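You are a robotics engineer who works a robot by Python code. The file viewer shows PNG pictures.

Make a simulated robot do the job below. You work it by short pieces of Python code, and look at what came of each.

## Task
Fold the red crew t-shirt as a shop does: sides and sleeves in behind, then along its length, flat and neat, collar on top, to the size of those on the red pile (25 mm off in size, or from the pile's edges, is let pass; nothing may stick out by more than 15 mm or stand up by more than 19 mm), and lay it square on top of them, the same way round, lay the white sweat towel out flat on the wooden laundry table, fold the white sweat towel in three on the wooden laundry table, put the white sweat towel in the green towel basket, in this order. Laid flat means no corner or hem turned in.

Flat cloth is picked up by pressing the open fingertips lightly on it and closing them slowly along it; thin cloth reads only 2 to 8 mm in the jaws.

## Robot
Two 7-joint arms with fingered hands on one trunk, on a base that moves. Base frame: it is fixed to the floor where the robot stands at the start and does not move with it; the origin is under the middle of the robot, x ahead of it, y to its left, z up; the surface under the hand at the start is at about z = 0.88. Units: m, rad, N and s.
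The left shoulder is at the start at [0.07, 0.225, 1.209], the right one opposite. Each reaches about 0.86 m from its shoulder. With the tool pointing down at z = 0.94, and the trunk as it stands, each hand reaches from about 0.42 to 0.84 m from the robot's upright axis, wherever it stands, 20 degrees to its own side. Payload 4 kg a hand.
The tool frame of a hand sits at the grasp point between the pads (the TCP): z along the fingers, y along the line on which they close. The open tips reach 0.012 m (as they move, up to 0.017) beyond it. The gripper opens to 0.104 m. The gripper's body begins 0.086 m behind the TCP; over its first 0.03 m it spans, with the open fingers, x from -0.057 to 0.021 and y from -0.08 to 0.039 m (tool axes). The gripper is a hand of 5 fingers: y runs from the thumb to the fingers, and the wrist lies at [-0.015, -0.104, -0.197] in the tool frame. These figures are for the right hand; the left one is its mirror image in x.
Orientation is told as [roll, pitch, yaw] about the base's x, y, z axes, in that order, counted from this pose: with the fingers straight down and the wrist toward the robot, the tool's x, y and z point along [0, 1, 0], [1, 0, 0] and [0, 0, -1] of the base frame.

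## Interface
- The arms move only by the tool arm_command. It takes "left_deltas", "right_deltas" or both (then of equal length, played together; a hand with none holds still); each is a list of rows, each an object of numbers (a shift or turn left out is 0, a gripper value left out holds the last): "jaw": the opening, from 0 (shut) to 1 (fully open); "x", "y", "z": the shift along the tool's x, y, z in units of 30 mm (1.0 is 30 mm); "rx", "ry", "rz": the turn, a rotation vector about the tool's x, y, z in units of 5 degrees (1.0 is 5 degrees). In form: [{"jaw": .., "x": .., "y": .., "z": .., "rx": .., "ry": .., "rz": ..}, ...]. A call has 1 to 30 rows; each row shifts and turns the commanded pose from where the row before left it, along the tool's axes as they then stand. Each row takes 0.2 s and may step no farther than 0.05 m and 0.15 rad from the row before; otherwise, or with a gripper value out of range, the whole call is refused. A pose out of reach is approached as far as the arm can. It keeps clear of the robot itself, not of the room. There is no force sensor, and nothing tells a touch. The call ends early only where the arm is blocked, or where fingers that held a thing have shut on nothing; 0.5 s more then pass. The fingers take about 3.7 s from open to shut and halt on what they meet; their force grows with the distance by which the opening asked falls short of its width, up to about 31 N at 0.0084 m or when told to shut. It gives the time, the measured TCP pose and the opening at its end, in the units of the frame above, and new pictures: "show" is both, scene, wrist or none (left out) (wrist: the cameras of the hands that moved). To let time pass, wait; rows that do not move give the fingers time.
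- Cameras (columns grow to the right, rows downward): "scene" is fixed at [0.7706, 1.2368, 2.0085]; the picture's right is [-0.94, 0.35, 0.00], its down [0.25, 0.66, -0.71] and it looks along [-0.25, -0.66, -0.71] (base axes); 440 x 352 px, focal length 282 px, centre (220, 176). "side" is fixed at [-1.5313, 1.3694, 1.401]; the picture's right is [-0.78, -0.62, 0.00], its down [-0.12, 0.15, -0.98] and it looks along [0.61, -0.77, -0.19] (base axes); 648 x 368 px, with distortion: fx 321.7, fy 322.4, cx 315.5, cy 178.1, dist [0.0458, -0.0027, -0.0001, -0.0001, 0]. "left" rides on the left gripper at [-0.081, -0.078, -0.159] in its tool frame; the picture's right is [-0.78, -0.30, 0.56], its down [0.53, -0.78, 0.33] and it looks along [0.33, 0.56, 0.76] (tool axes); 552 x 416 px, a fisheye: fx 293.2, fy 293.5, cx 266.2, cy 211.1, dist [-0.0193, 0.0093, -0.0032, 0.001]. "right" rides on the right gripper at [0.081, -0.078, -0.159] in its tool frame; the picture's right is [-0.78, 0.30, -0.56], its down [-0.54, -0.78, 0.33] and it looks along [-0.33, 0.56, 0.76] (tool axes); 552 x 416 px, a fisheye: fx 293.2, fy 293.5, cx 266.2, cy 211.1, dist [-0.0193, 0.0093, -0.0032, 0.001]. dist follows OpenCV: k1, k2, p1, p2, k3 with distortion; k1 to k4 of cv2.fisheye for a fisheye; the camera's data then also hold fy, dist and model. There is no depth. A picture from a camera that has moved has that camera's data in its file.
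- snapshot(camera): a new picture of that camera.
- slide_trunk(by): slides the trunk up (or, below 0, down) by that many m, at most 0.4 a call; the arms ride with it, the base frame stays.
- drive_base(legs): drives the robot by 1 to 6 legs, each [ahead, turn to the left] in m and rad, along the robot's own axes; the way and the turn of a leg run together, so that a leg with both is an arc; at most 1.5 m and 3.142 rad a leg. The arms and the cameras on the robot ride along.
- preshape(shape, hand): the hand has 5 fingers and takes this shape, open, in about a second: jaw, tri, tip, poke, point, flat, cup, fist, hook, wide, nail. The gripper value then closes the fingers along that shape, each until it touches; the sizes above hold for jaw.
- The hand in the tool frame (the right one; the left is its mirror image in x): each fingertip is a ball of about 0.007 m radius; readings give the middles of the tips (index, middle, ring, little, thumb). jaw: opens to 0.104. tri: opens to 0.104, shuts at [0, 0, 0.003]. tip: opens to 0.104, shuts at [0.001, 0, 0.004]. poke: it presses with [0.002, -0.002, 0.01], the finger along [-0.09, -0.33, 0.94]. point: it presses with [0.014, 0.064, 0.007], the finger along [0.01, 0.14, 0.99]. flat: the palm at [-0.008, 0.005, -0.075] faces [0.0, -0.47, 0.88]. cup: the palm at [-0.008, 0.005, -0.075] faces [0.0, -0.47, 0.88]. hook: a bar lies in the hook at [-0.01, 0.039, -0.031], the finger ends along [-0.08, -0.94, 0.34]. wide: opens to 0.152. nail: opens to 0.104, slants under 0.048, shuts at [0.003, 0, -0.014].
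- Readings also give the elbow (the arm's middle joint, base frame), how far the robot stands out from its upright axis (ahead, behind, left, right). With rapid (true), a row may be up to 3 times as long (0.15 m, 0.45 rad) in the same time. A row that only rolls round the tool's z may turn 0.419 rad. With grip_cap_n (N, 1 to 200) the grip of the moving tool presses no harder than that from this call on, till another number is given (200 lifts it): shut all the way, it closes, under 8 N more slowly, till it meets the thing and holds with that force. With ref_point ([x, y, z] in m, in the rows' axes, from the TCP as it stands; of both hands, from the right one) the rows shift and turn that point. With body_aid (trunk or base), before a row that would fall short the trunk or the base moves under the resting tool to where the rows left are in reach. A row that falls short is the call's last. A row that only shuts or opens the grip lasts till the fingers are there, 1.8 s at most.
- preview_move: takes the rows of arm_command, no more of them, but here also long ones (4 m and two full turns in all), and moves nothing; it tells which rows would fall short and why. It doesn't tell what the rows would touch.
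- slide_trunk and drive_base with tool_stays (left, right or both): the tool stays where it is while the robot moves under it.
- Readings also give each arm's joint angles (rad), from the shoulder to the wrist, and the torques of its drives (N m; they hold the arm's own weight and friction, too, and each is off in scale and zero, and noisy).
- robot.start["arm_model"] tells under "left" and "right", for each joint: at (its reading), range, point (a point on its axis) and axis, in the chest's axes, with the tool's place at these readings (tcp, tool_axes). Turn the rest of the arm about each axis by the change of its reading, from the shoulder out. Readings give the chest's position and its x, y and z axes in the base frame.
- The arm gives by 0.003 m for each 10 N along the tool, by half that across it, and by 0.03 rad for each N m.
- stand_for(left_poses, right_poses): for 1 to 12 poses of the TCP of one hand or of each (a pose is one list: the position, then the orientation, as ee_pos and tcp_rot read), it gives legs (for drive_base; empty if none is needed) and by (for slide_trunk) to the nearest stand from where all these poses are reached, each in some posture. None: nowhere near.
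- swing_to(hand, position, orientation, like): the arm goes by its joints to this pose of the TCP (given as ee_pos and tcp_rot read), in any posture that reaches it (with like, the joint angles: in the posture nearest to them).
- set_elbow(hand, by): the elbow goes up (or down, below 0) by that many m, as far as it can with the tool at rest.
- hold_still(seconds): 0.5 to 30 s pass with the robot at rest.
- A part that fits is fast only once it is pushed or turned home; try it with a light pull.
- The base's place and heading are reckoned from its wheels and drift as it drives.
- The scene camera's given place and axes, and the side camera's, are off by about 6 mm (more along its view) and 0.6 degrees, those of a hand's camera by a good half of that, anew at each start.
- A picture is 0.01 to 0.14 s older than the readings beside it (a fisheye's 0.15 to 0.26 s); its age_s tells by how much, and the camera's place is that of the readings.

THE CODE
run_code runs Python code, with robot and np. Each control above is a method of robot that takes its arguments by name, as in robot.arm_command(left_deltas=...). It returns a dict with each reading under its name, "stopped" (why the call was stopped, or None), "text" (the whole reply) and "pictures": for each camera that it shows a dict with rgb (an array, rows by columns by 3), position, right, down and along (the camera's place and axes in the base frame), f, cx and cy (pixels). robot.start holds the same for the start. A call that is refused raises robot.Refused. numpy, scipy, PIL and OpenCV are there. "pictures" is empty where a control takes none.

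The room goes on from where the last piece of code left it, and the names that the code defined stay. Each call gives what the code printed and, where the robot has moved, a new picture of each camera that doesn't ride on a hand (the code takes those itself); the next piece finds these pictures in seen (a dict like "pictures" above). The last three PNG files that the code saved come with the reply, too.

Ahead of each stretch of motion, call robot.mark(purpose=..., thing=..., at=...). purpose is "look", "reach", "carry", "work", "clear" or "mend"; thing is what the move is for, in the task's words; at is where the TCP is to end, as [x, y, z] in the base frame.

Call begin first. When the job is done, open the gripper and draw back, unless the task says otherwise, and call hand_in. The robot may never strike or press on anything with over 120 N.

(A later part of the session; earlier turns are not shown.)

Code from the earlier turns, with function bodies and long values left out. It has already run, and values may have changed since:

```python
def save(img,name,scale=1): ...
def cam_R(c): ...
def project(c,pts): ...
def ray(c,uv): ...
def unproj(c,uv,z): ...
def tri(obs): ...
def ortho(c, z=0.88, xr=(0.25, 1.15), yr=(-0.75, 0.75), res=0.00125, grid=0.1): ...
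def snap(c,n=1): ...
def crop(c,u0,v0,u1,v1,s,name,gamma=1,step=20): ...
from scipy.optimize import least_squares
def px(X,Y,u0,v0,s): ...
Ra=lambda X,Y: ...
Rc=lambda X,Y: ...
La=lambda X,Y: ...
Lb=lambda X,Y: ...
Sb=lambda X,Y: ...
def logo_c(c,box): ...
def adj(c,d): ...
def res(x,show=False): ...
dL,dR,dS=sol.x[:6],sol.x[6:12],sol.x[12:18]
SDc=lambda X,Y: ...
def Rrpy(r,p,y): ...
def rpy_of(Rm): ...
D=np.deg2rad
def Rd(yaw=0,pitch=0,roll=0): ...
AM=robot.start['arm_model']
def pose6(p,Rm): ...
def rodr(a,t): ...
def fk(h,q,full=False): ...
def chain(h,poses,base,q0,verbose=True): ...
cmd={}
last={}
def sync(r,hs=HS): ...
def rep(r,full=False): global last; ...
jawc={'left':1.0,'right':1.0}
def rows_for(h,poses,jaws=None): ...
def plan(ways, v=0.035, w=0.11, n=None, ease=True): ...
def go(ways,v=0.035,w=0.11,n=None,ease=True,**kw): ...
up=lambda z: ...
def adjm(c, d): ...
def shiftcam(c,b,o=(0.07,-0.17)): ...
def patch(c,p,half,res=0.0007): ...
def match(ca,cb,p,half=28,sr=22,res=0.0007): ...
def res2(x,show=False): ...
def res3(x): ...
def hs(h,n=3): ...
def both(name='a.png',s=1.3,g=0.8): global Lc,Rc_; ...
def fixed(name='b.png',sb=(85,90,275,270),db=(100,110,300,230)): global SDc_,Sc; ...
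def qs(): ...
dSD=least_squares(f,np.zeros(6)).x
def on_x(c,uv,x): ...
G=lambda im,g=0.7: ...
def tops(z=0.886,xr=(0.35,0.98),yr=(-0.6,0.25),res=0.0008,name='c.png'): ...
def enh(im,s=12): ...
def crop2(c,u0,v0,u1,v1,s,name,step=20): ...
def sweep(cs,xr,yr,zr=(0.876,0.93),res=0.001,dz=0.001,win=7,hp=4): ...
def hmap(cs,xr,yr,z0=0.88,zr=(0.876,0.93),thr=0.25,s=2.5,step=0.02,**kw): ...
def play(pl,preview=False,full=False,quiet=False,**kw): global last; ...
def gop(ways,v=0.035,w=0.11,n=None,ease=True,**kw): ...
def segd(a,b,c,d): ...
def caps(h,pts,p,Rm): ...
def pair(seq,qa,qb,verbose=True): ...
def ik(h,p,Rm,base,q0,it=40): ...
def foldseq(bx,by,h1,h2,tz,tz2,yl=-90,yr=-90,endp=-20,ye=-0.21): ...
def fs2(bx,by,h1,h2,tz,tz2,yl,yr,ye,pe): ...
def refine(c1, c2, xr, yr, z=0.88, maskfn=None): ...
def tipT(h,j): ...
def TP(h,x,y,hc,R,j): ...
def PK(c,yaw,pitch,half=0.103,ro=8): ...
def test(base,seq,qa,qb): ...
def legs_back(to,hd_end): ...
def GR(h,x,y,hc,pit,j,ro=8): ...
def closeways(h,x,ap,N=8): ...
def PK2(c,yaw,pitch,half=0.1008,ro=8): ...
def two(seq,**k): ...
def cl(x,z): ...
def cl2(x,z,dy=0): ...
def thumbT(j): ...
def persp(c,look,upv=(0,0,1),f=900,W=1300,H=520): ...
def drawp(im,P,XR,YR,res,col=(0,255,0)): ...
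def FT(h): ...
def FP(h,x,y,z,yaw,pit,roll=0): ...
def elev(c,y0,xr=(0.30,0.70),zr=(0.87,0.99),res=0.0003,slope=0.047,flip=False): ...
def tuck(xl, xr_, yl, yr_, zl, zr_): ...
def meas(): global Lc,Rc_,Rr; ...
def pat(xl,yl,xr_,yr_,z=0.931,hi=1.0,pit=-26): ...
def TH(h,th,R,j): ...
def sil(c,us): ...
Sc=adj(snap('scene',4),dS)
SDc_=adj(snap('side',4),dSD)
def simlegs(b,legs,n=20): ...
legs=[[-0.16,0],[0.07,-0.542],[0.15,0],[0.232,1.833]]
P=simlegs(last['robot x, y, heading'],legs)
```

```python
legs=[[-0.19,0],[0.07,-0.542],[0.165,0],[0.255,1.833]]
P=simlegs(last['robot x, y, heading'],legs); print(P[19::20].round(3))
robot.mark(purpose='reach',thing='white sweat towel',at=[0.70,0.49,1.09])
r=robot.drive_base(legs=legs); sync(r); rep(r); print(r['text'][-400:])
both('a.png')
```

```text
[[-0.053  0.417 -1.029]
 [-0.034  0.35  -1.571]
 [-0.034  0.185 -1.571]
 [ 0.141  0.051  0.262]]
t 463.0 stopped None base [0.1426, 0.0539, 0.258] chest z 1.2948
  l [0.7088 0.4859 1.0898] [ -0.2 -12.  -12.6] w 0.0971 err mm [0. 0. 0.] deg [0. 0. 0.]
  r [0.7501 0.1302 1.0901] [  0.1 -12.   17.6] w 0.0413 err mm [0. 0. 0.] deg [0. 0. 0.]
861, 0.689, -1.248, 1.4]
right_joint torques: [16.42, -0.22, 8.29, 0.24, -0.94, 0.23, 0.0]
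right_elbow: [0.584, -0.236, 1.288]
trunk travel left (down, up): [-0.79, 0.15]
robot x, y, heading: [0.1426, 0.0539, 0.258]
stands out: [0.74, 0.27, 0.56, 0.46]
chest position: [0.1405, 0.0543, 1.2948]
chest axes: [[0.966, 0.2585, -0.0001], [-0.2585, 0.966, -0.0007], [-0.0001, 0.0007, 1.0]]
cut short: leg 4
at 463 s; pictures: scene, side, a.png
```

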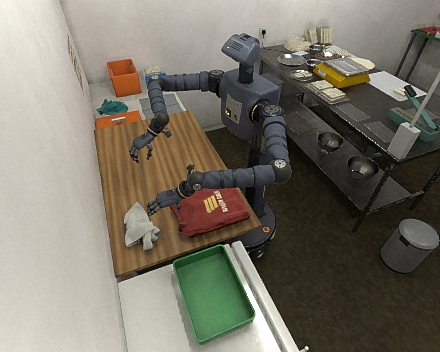

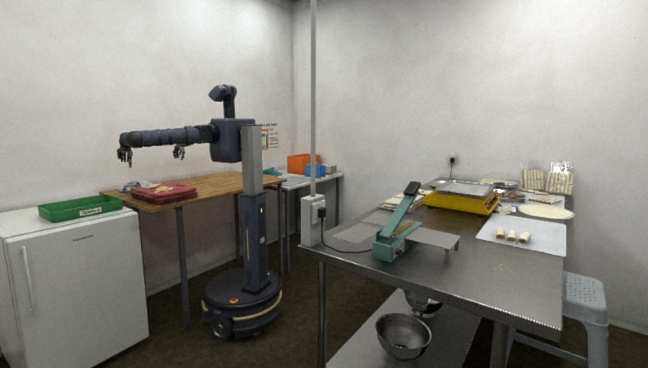

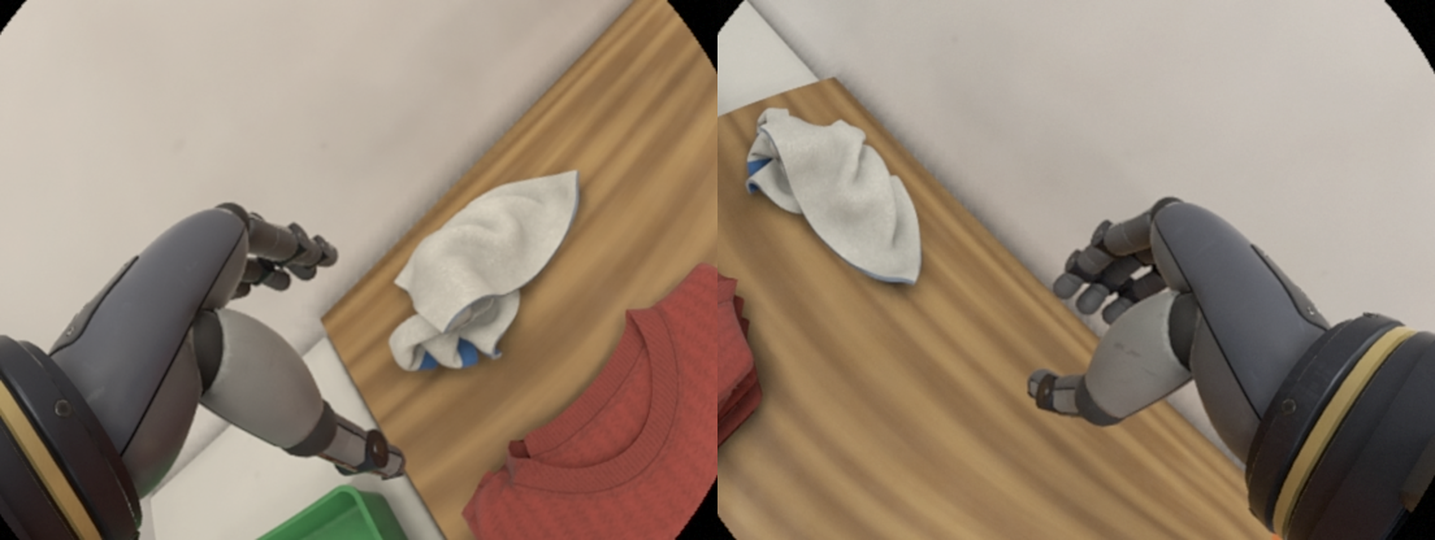

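```python
Lc,Rc_=hs('left',8),hs('right',8)
crop(Lc,285,115,460,300,5.5,'a.png',1.3); crop(Rc_,10,70,175,235,6,'b.png',1.3)
```

```text
at 466 s; pictures: a.png, b.png
```

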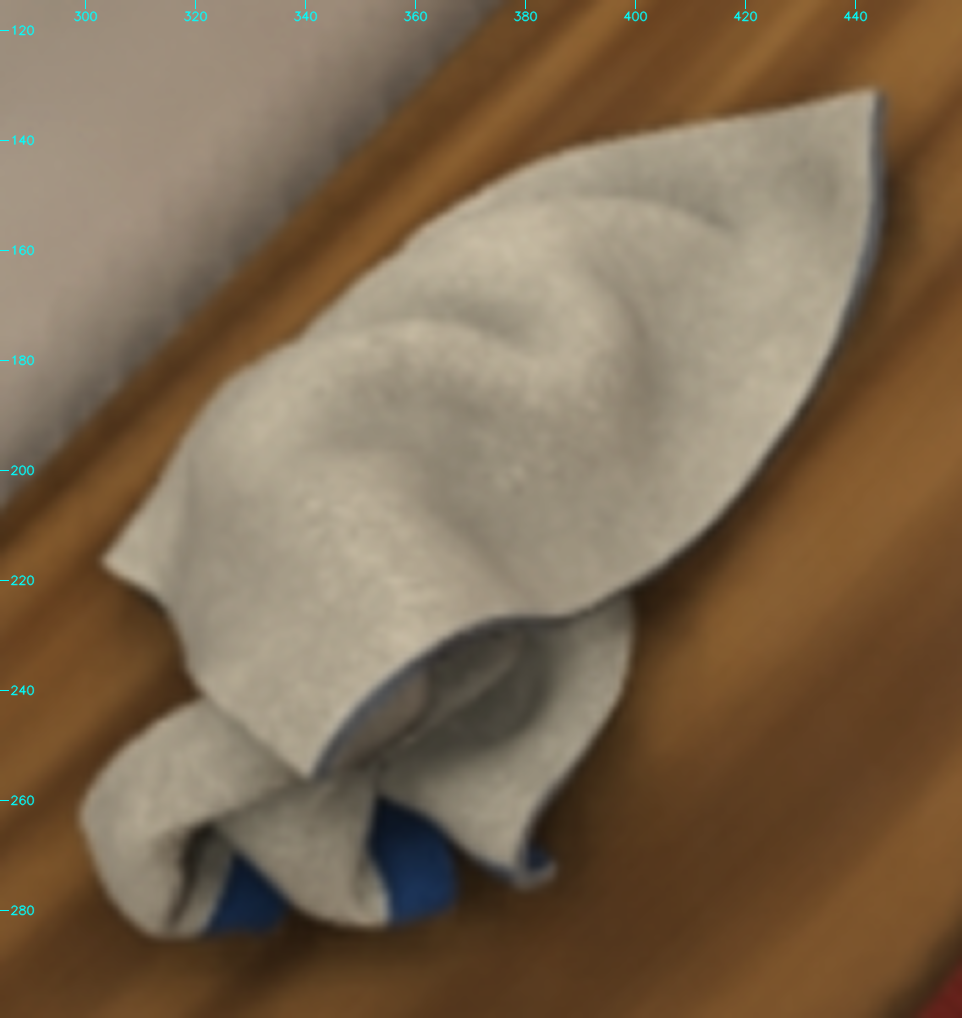

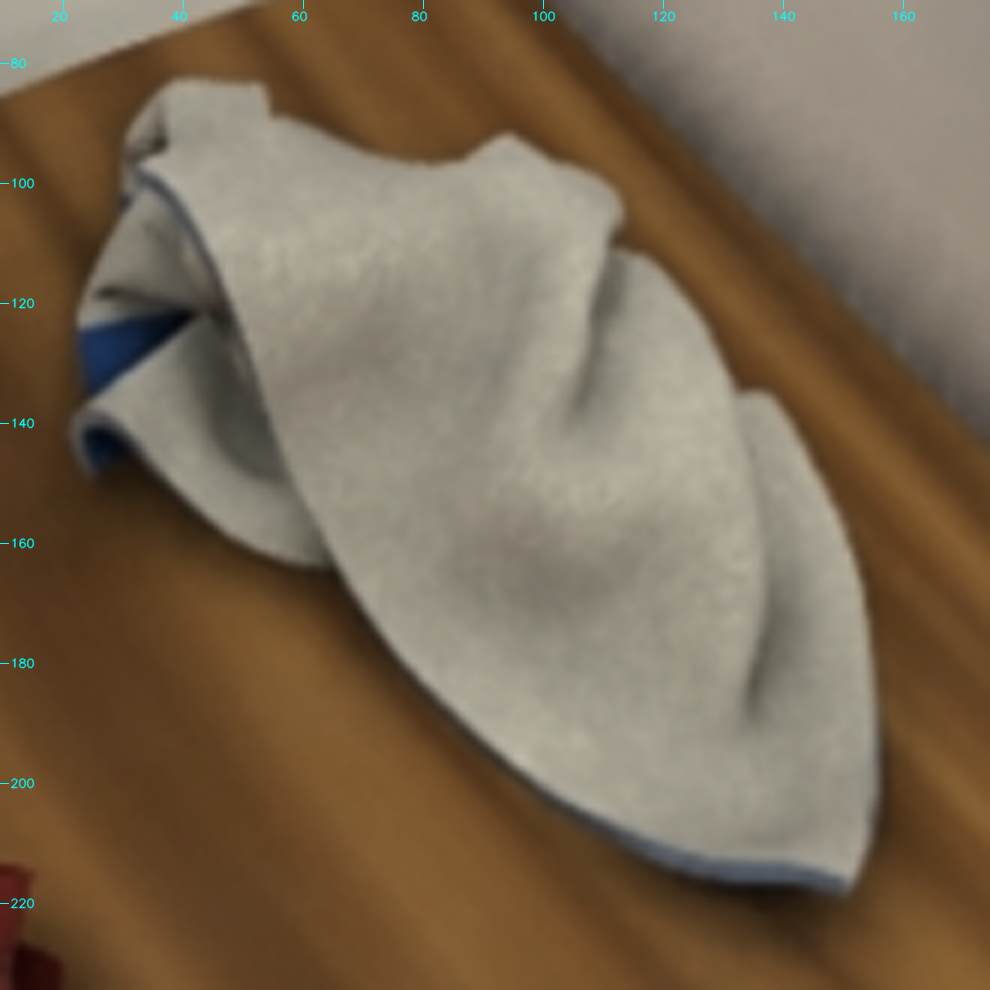

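```python
Sc=adj(snap('scene',6),dS)
A=tri([(Lc,(444,131)),(Rc_,(151.5,218))]); B=tri([(Lc,(341,256)),(Rc_,(33,97))]); print(A,B)
print(tri([(Lc,(303.5,216.5)),(Rc_,(94,92))]))
```

```text
(array([0.82988119, 0.23051309, 0.90691626]), [array([0.1, 0.1]), array([ 0.1, -0.2])]) (array([0.77438079, 0.45729023, 0.94850102]), [array([-0.8, -0.8]), array([-0.7,  0.7])])
(array([0.9057032 , 0.47034526, 0.90187488]), [array([0., 0.]), array([ 0., -0.])])
at 468 s; pictures: none, as the robot has not moved
```

```python
Lpts=np.array([(444,131),(444,145),(443.5,160),(439,173),(432,187),(424,198),(415,209),(405,217),(395,223),(386,226.5),(376,227),(367,230),(358,236),(350,244),(344,252),(341.5,256)],float)
Rpts=np.array([(151,217.5),(142,215.5),(130,214.5),(120,211.5),(110,207),(100,201.5),(90,193.5),(80,184),(72,174),(65,163),(59,150),(54.5,137),(50,124),(46,113),(42,105),(37,99.5),(33,97)],float)
from scipy.interpolate import interp1d
def dens(P,n=400):
    s=np.r_[0,np.cumsum(np.linalg.norm(np.diff(P,axis=0),axis=1))]; return interp1d(s,P,axis=0,kind='quadratic')(np.linspace(0,s[-1],n))
def curve3(c1,P1,c2,P2,m=25):
    a=dens(P1,m); b=dens(P2,500); out=[]
    rb=np.array([ray(c2,u)[0] for u in b]); t=np.array(c2['position'])-np.array(c1['position'])
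    for u in a:
        ra=ray(c1,u)[0]; n=np.cross(ra,t); e=np.abs(rb@n); k=e.argmin(); out.append(tri([(c1,u),(c2,b[k])])[0])
    return np.array(out)
E=curve3(Lc,Lpts,Rc_,Rpts); print(E.round(3)); print(np.linalg.norm(np.diff(E,axis=0),axis=1).sum())
save(hmap([Lc,Rc_],(0.72,0.99),(0.19,0.55),zr=(0.876,0.965),thr=0.15,s=2.8),'a.png')
save(ortho(Sc,0.92,(0.68,1.0),(0.16,0.58),0.0005,0.05),'b.png')
```

```text
[[0.717 0.323 1.055]
 [0.822 0.241 0.906]
 [0.725 0.32  1.029]
 [0.81  0.258 0.899]
 [0.801 0.269 0.901]
 [0.742 0.318 0.983]
 [0.751 0.318 0.965]
 [0.786 0.302 0.903]
 [0.777 0.317 0.913]
 [0.783 0.322 0.901]
 [0.79  0.329 0.887]
 [0.797 0.335 0.873]
 [0.806 0.342 0.858]
 [0.853 0.337 0.782]
 [0.789 0.37  0.89 ]
 [0.788 0.38  0.897]
 [0.788 0.39  0.904]
 [0.785 0.399 0.918]
 [0.781 0.407 0.934]
 [1.302 0.379 0.179]
 [0.782 0.424 0.942]
 [0.786 0.432 0.937]
 [0.791 0.442 0.928]
 [0.799 0.451 0.914]
 [0.809 0.462 0.895]]
3.0408368671738777
at 468 s; pictures: a.png, b.png
```

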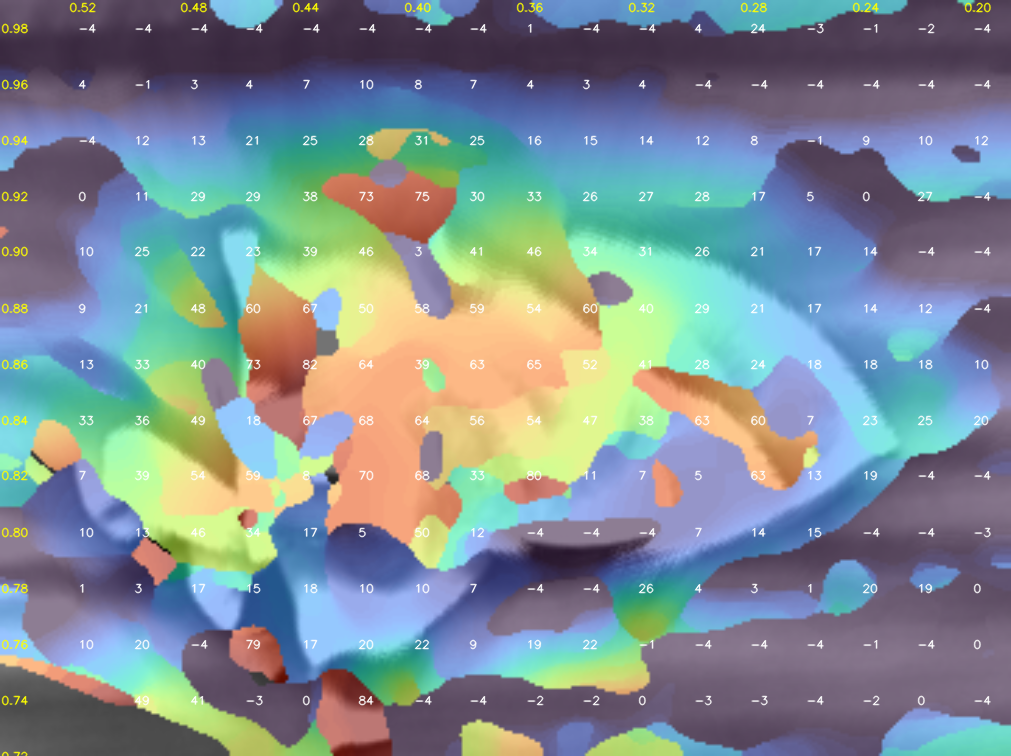

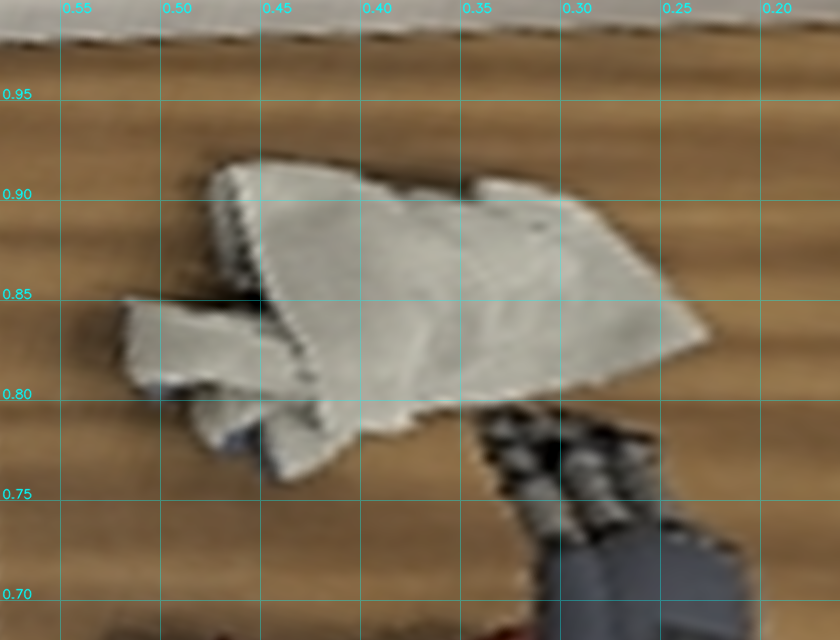

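```python
def dirv(y): return np.array([np.cos(D(y)),np.sin(D(y)),0])
HA=np.array([0.817,0.246,0.903]); HB=np.array([0.778,0.437,0.948])
RA=Rd(45,-35,0); RB=Rd(3,-28,0)
thA=np.r_[(HA+0.012*dirv(45))[:2],0.8885]; thB=np.r_[(HB+0.010*dirv(3))[:2],0.933]
preA=TH('right',thA-0.05*dirv(45)+up(0.045),RA,0.45); preB=TH('left',thB-0.04*dirv(3)+up(0.06),RB,0.45)
def bodypts(h,p,R):
    s=1 if h=='right' else -1
    P=np.array([[0,-0.08,-0.086],[-0.057*s,-0.08,-0.086],[0.081*s,-0.078,-0.159],[-0.015*s,-0.104,-0.197]])
    return (P@R.T+p).round(3)
for h,ps in [('right',preA),('right',TH('right',thA,RA,0.45)),('left',preB),('left',TH('left',thB,RB,0.45))]:
    b=last['robot x, y, heading']+[last['chest position'][2]]
    q,e,pts=ik(h,ps[0],ps[1],b,last[h+'_joint angles']); print(h,ps[0].round(3),q.round(2),round(e,4),'elbow',pts[3].round(3)); print(bodypts(h,ps[0],ps[1]))
print(AM['right']['range'])
pr=go({'left':[preB],'right':[preA]},preview=True)
```

```text
right [0.808 0.237 0.953] [ 0.97  0.4  -1.38  1.33 -0.15 -0.4   1.29] 0.0 elbow [ 0.546 -0.188  1.121]
[[0.726 0.155 0.978]
 [0.767 0.115 0.978]
 [0.641 0.184 1.039]
 [0.678 0.086 1.055]]
right [0.843 0.272 0.908] [ 0.91  0.17 -1.24  0.91 -0.25 -0.19  1.23] 0.0 elbow [ 0.531 -0.115  1.097]
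[[0.762 0.191 0.933]
 [0.802 0.15  0.933]
 [0.676 0.219 0.994]
 [0.713 0.121 1.01 ]]
left [0.775 0.437 1.01 ] [ 0.88  0.74 -1.02  1.53  0.35 -0.62  0.82] 0.0 elbow [0.296 0.543 1.139]
[[0.664 0.431 1.048]
 [0.661 0.488 1.048]
 [0.636 0.348 1.113]
 [0.59  0.442 1.135]]
left [0.815 0.439 0.95 ] [ 0.82  0.55 -0.93  1.22  0.33 -0.46  0.66] 0.0 elbow [0.325 0.498 1.105]
[[0.704 0.433 0.988]
 [0.701 0.49  0.988]
 [0.676 0.351 1.053]
 [0.63  0.444 1.075]]
[[-1.15192, 2.96706], [-0.40143, 2.56563], [-2.56563, 2.56563], [0.03491, 2.51327], [-2.86234, 2.86234], [-2.00713, 2.00713], [-3.00197, 3.00197]]
12 rows: every row is in reach
at 470 s; pictures: scene, side
```

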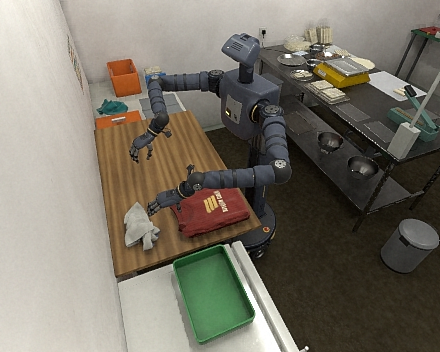

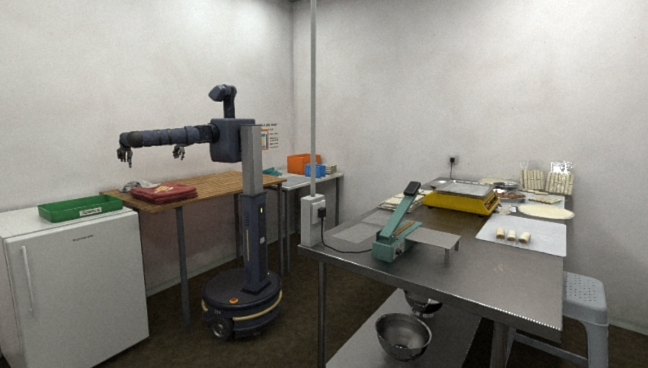

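```python
L0,R0=Lc,Rc_
robot.mark(purpose='reach',thing='white sweat towel',at=preA[0].round(3).tolist())
r=go({'left':[preB],'right':[preA]},v=0.03,grip_cap_n=12)
Lc,Rc_=hs('left',6),hs('right',6)
save(Lc['rgb'],'a.png',2); save(Rc_['rgb'],'b.png',2)
```

```text
t 473.3 stopped None base [0.1426, 0.0539, 0.258] chest z 1.2959
  l [0.7749 0.4361 1.0092] [  0.2 -27.9   3. ] w 0.0445 err mm [ 0.1 -0.7 -0.3] deg [0.1 0.1 0.1]
  r [0.8075 0.236  0.9534] [ -0.2 -35.1  45.2] w 0.0464 err mm [-0.  -0.5  0.3] deg [-0.  -0.2  0.1]
at 473 s; pictures: scene, side, a.png, b.png
```

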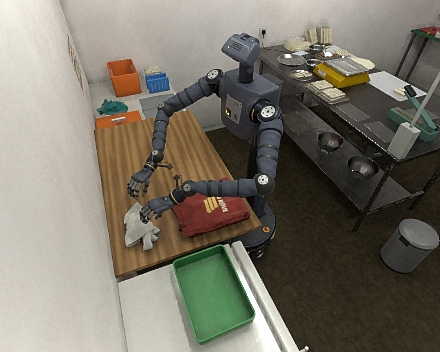

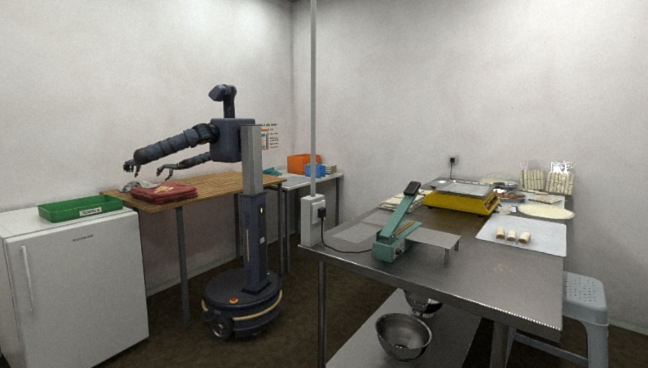

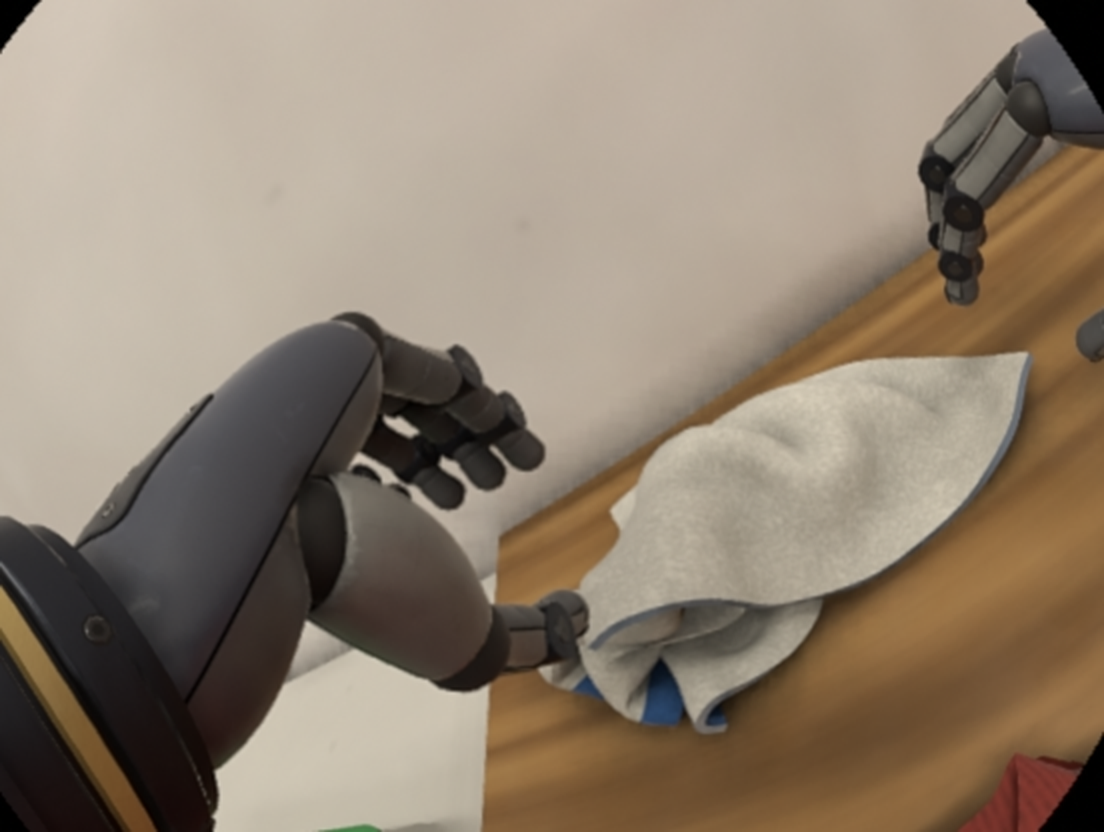

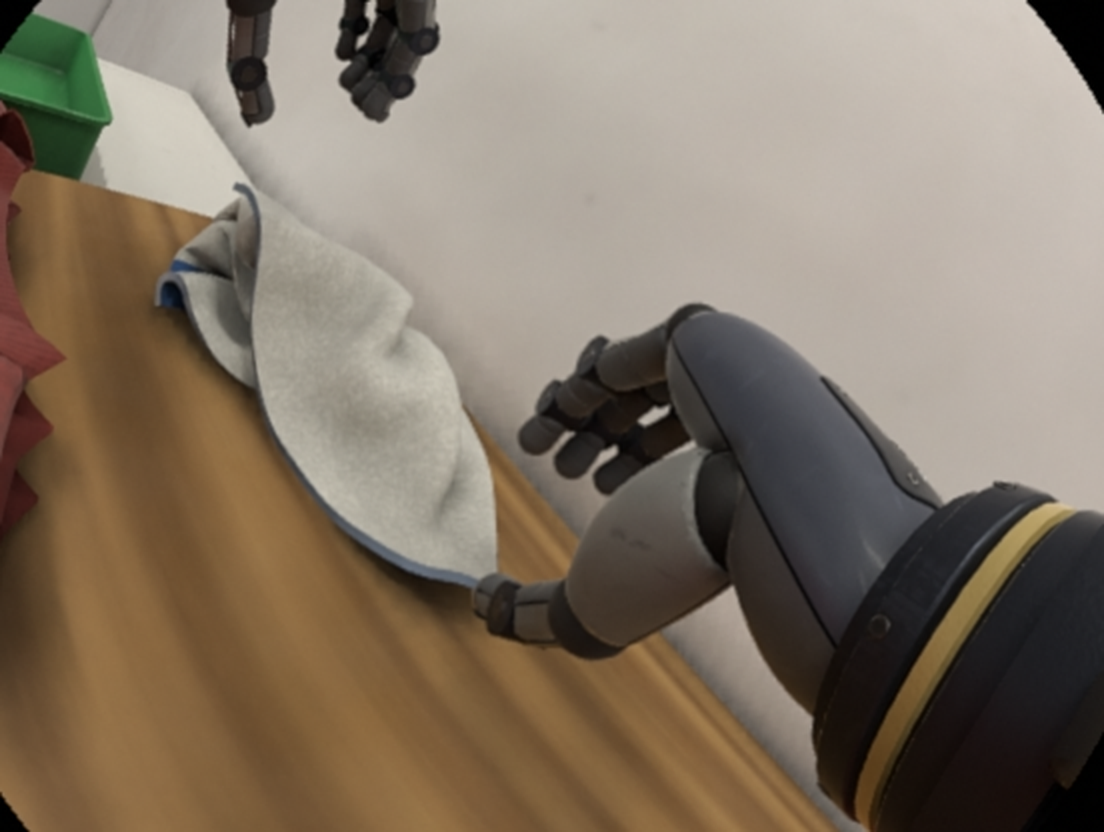

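```python
L1pts=np.array([(1028,354),(1024,385),(1017,420),(1000,455),(975,492),(945,525),(905,558),(865,582),(820,597),(775,603),(735,601),(695,600),(660,608),(630,620),(605,636),(591,648)],float)/2
R1pts=np.array([(478,583),(440,574),(410,566),(375,546),(340,521),(310,490),(283,453),(265,415),(255,370),(252,320),(256,270),(258,230),(255,203),(246,190),(236,187)],float)/2
from scipy.interpolate import CubicSpline
from scipy.spatial import cKDTree
views=[(L0,Lpts),(R0,Rpts),(Lc,L1pts-0.25),(Rc_,R1pts-0.25)]
K=np.array([[0.83,0.2305,0.907],[0.81,0.258,0.9],[0.793,0.29,0.897],[0.785,0.33,0.895],[0.787,0.37,0.895],[0.785,0.40,0.915],[0.78,0.425,0.942],[0.775,0.457,0.948]])
tt=np.linspace(0,1,len(K)); ts=np.linspace(0,1,600)
def res(k):
    C=CubicSpline(tt,k.reshape(-1,3))(ts); o=[]
    for i,(c,P) in enumerate(views):
        uv=project(c,C); d=cKDTree(uv).query(P)[0]; o+=list(d); o+=list(uv[-1]-P[-1])
        if i<3: o+=list(uv[0]-P[0])
    sl=np.linalg.norm(np.diff(k.reshape(-1,3),axis=0),axis=1); o+=list((sl-sl.mean())*100)
    return np.array(o)
s=least_squares(res,K.ravel(),diff_step=2e-4); C=CubicSpline(tt,s.x.reshape(-1,3))(ts); sl=np.r_[0,np.cumsum(np.linalg.norm(np.diff(C,axis=0),axis=1))]
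print('rms',np.sqrt(np.mean(s.fun**2)),'len',sl[-1])
for d in [0,.01,.02,.03,.04,.06,.1,.14,.18]+list(sl[-1]-np.array([.08,.06,.04,.03,.02,.01,0])): print(round(d,3),C[np.abs(sl-d).argmin()].round(4))
crop(Lc,255,255,385,380,7,'a.png',1.0); crop(Rc_,65,75,165,190,7,'b.png',1.0)
save(hmap([Lc,Rc_],(0.76,0.93),(0.21,0.49),zr=(0.876,0.965),thr=0.15,s=4,step=0.01,win=5),'c.png')
```

```text
rms 1.1906467011127393 len 0.26901688255425377
0 [0.8271 0.2322 0.9102]
0.01 [0.8205 0.2395 0.9076]
0.02 [0.8147 0.2467 0.9047]
0.03 [0.8093 0.2545 0.9013]
0.04 [0.8049 0.2627 0.8977]
0.06 [0.7985 0.2806 0.8919]
0.1 [0.7887 0.3195 0.8888]
0.14 [0.7865 0.3593 0.8909]
0.18 [0.7881 0.3946 0.907 ]
0.189 [0.7872 0.4001 0.9141]
0.209 [0.783  0.4094 0.9314]
0.229 [0.7775 0.4201 0.9472]
0.239 [0.7749 0.4282 0.9528]
0.249 [0.7732 0.4379 0.9543]
0.259 [0.7727 0.4473 0.9524]
0.269 [0.7729 0.4566 0.9483]
at 473 s; pictures: a.png, b.png, c.png
```

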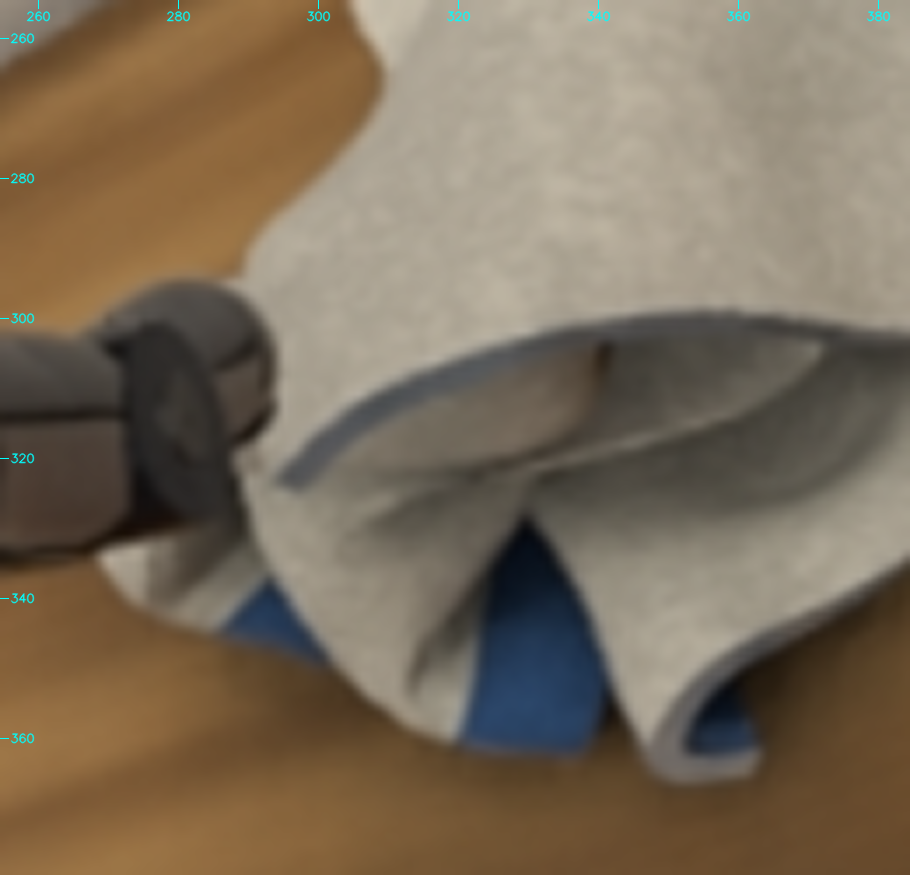

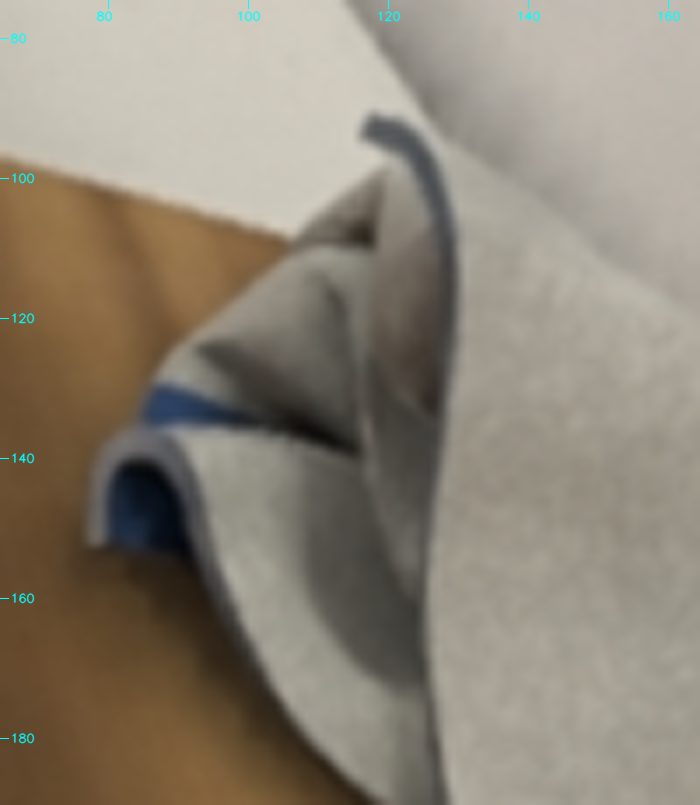

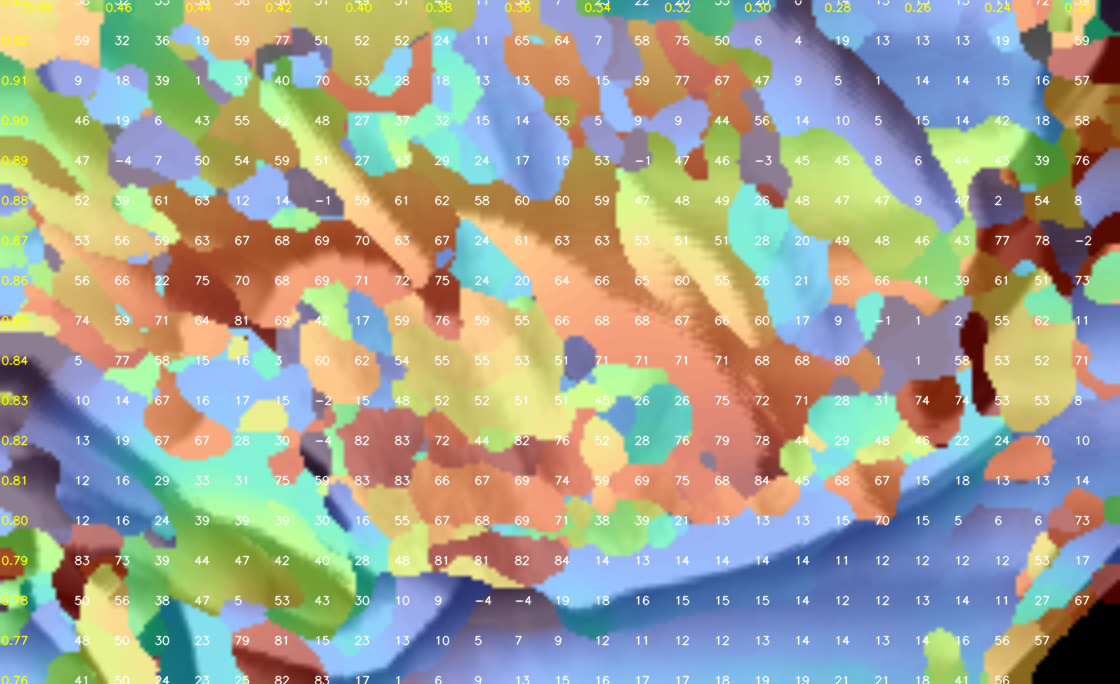

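```python
for a,b in [((341,304),(127,133)),((330,321),(117.5,124)),((330,328),(116,139)),((312,353),(93,125)),((371,304),(124,160))]:
    print(tri([(Lc,a),(Rc_,b)]))
for uv in [(305,321),(315,321),(325,321),(335,316),(340,308)]:
    print(uv,[unproj(Lc,uv,z).round(3) for z in (0.925,0.935,0.945)])
for z in (0.925,0.935,0.945):
    print(z,[project(Rc_,unproj(Lc,uv,z)).round(0) for uv in [(305,321),(315,321),(325,321),(335,316),(340,308)]])
```

```text
(array([0.79277623, 0.42606846, 0.92253809]), [array([-0.1, -1. ]), array([-0.8,  0.1])])
(array([0.78218255, 0.43807591, 0.92323136]), [array([-0.3, -2.9]), array([-2.3,  0.2])])
(array([0.79513987, 0.45071653, 0.8991961 ]), [array([-0.4, -4.9]), array([-4. ,  0.2])])
(array([0.77261805, 0.4720194 , 0.89916086]), [array([-0.2, -2. ]), array([-1.6,  0.1])])
(array([0.79365458, 0.4063235 , 0.90222927]), [array([-0.1, -0.6]), array([-0.5,  0.1])])
(305, 321) [array([[0.789, 0.462, 0.925]]), array([[0.781, 0.455, 0.935]]), array([[0.773, 0.449, 0.945]])]
(315, 321) [array([[0.784, 0.451, 0.925]]), array([[0.776, 0.446, 0.935]]), array([[0.769, 0.44 , 0.945]])]
(325, 321) [array([[0.78 , 0.442, 0.925]]), array([[0.772, 0.437, 0.935]]), array([[0.765, 0.431, 0.945]])]
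(335, 316) [array([[0.781, 0.432, 0.925]]), array([[0.773, 0.427, 0.935]]), array([[0.765, 0.423, 0.945]])]
(340, 308) [array([[0.786, 0.427, 0.925]]), array([[0.778, 0.422, 0.935]]), array([[0.77 , 0.418, 0.945]])]
0.925 [array([[116., 114.]]), array([[114., 117.]]), array([[113., 120.]]), array([[116., 125.]]), array([[122., 129.]])]
0.935 [array([[115., 107.]]), array([[114., 110.]]), array([[113., 113.]]), array([[116., 117.]]), array([[122., 121.]])]
0.945 [array([[115.,  99.]]), array([[114., 102.]]), array([[113., 105.]]), array([[115., 109.]]), array([[121., 113.]])]
at 473 s; pictures: none, as the robot has not moved
```

```python
HA=np.array([0.8147,0.2467,0]); RA=Rd(43,-38,0); RB=Rd(3,-40,0); dA=dirv(43)
wr=[TH('right',HA-0.022*dA+up(0.8935),RA,0.45),TH('right',HA+0.006*dA+up(0.8888),RA,0.45)]
wl=[TH('left',[0.753,0.437,0.944],RB,0.45),TH('left',[0.776,0.438,0.9385],RB,0.45)]
robot.mark(purpose='reach',thing='white sweat towel',at=wr[-1][0].round(3).tolist())
r=gop({'left':wl,'right':wr},v=0.012,w=0.05)
Lc,Rc_=hs('left',4),hs('right',4)
save(Lc['rgb'],'a.png',2); save(Rc_['rgb'],'b.png',2)
```

```text
9 rows: every row is in reach
t 476.3 stopped None base [0.1426, 0.0539, 0.258] chest z 1.2957
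  l [0.7992 0.4393 0.9598] [  0.2 -40.1   2.8] w 0.0476 err mm [ 0.5  0.1 -0.4] deg [ 0.2 -0.1 -0. ]
  r [0.8361 0.2661 0.9109] [  0.1 -37.7  43. ] w 0.046 err mm [-0.2 -0.7  1.2] deg [-0.1  0.3  0. ]
at 476 s; pictures: scene, side, a.png, b.png
```

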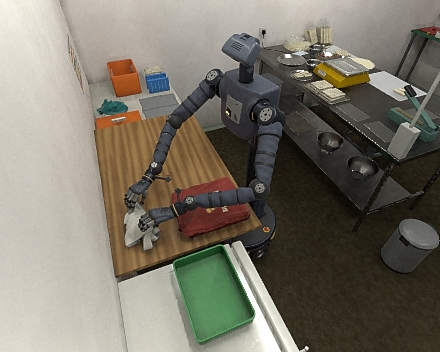

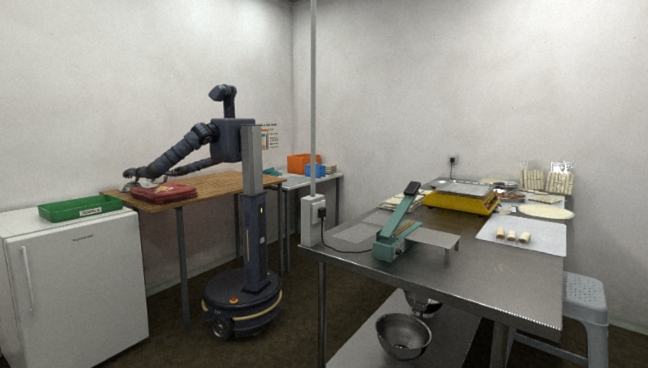

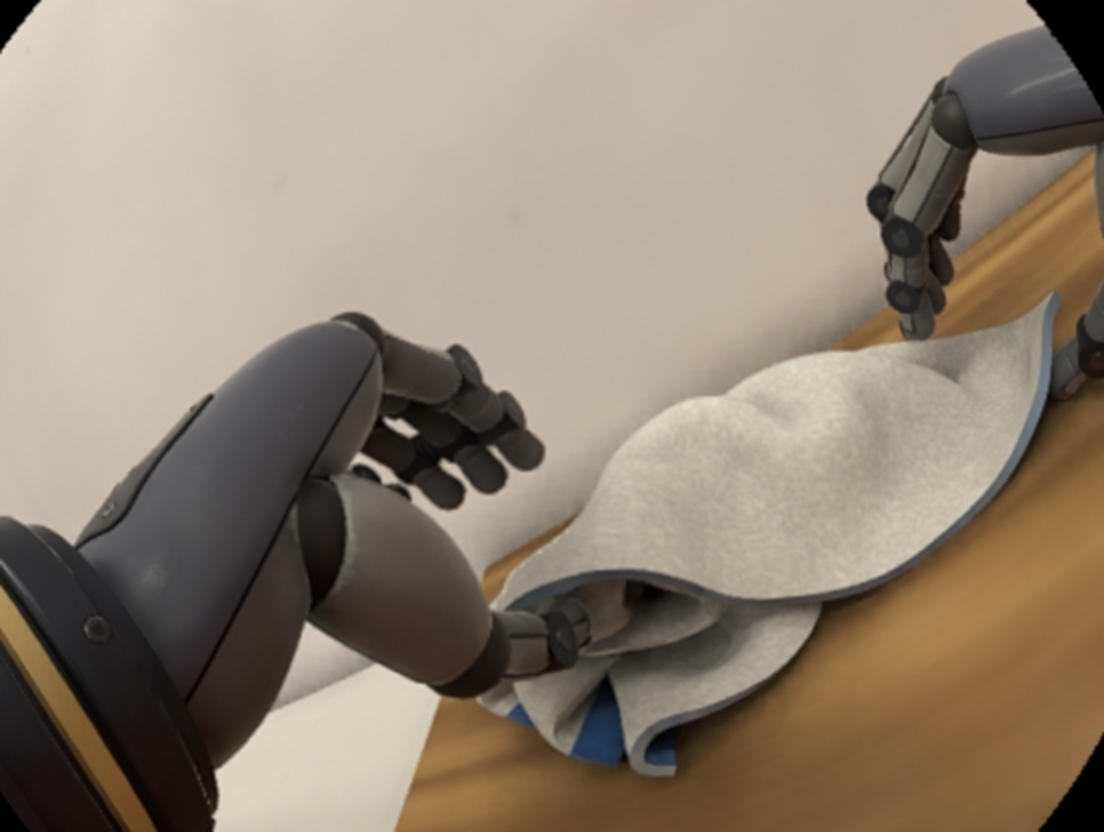

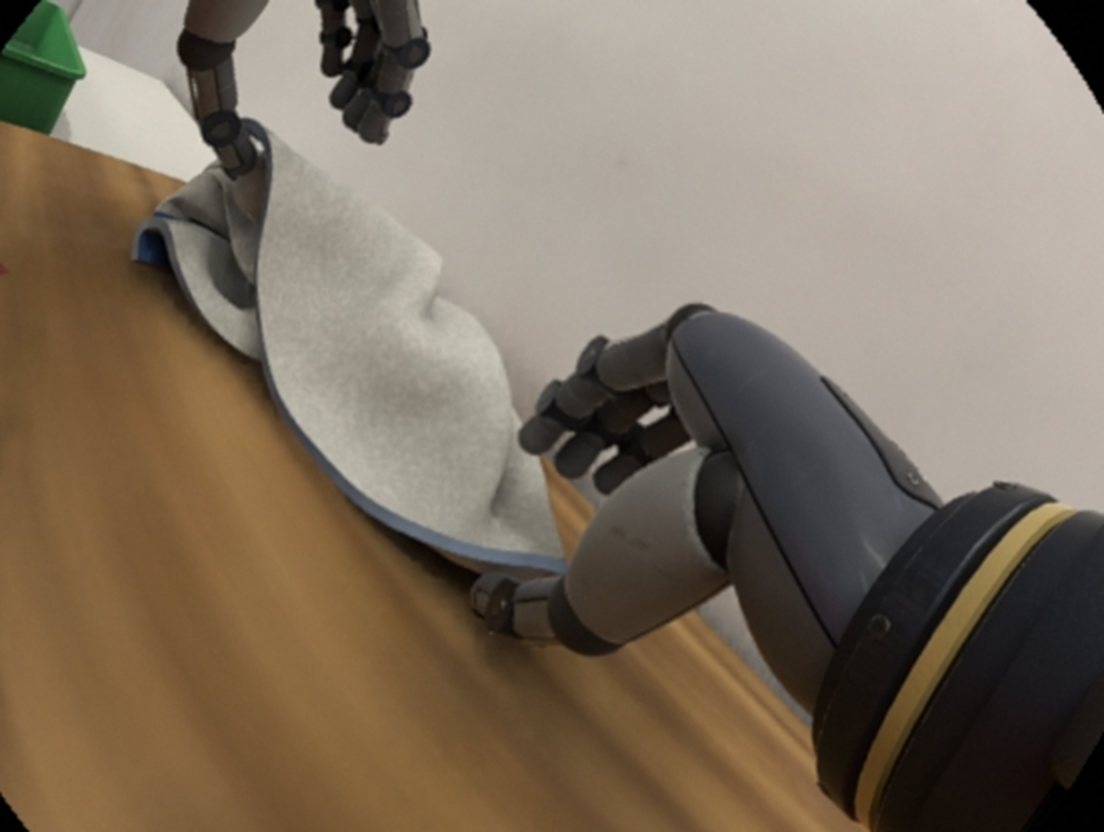

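```python
wr=[TH('right',HA+0.017*dA+up(0.8945),RA,0.0)]
wl=[TH('left',[0.788,0.4385,0.951],RB,0.0)]
robot.mark(purpose='reach',thing='white sweat towel',at=wr[-1][0].round(3).tolist())
r=go({'left':wl,'right':wr},n=9,ease=False,grip_cap_n=12,full=True)
Lc,Rc_=hs('left',4),hs('right',4)
save(Lc['rgb'],'a.png',2); save(Rc_['rgb'],'b.png',2)
```

```text
t 478.6 stopped None base [0.1426, 0.0539, 0.258] chest z 1.2953
  l [0.7939 0.4383 0.9566] [  0.1 -40.1   2.8] w 0.0 err mm [ 1.1 -0.5 -1.1] deg [ 0.1 -0.1 -0.1]
     q [0.707, 0.618, -0.944, 1.332, -0.326, -0.333, 1.292] tq [13.01, 4.77, 6.42, 4.29, -0.39, 0.27, -0.04]
     tips [[-0.0065, 0.0072, 0.0052], [0.0117, 0.0035, 0.0048], [0.0272, 0.0033, -0.0002], [0.0433, 0.0041, -0.0119], [0.0002, -0.0119, 0.0041]]
  r [0.8313 0.2618 0.9012] [  0.1 -37.8  43. ] w 0.0 err mm [0.5 0.  0.2] deg [-0.1  0.2  0. ]
     q [0.894, 0.223, -1.326, 0.986, -0.677, -0.272, 1.728] tq [17.62, -2.21, 6.21, 3.25, -0.43, -0.16, 0.06]
     tips [[0.0065, 0.0073, 0.0042], [-0.0118, 0.0054, 0.005], [-0.0278, 0.0017, 0.0009], [-0.0433, 0.0042, -0.0122], [0.0006, -0.0089, 0.0042]]
at 479 s; pictures: scene, side, a.png, b.png
```

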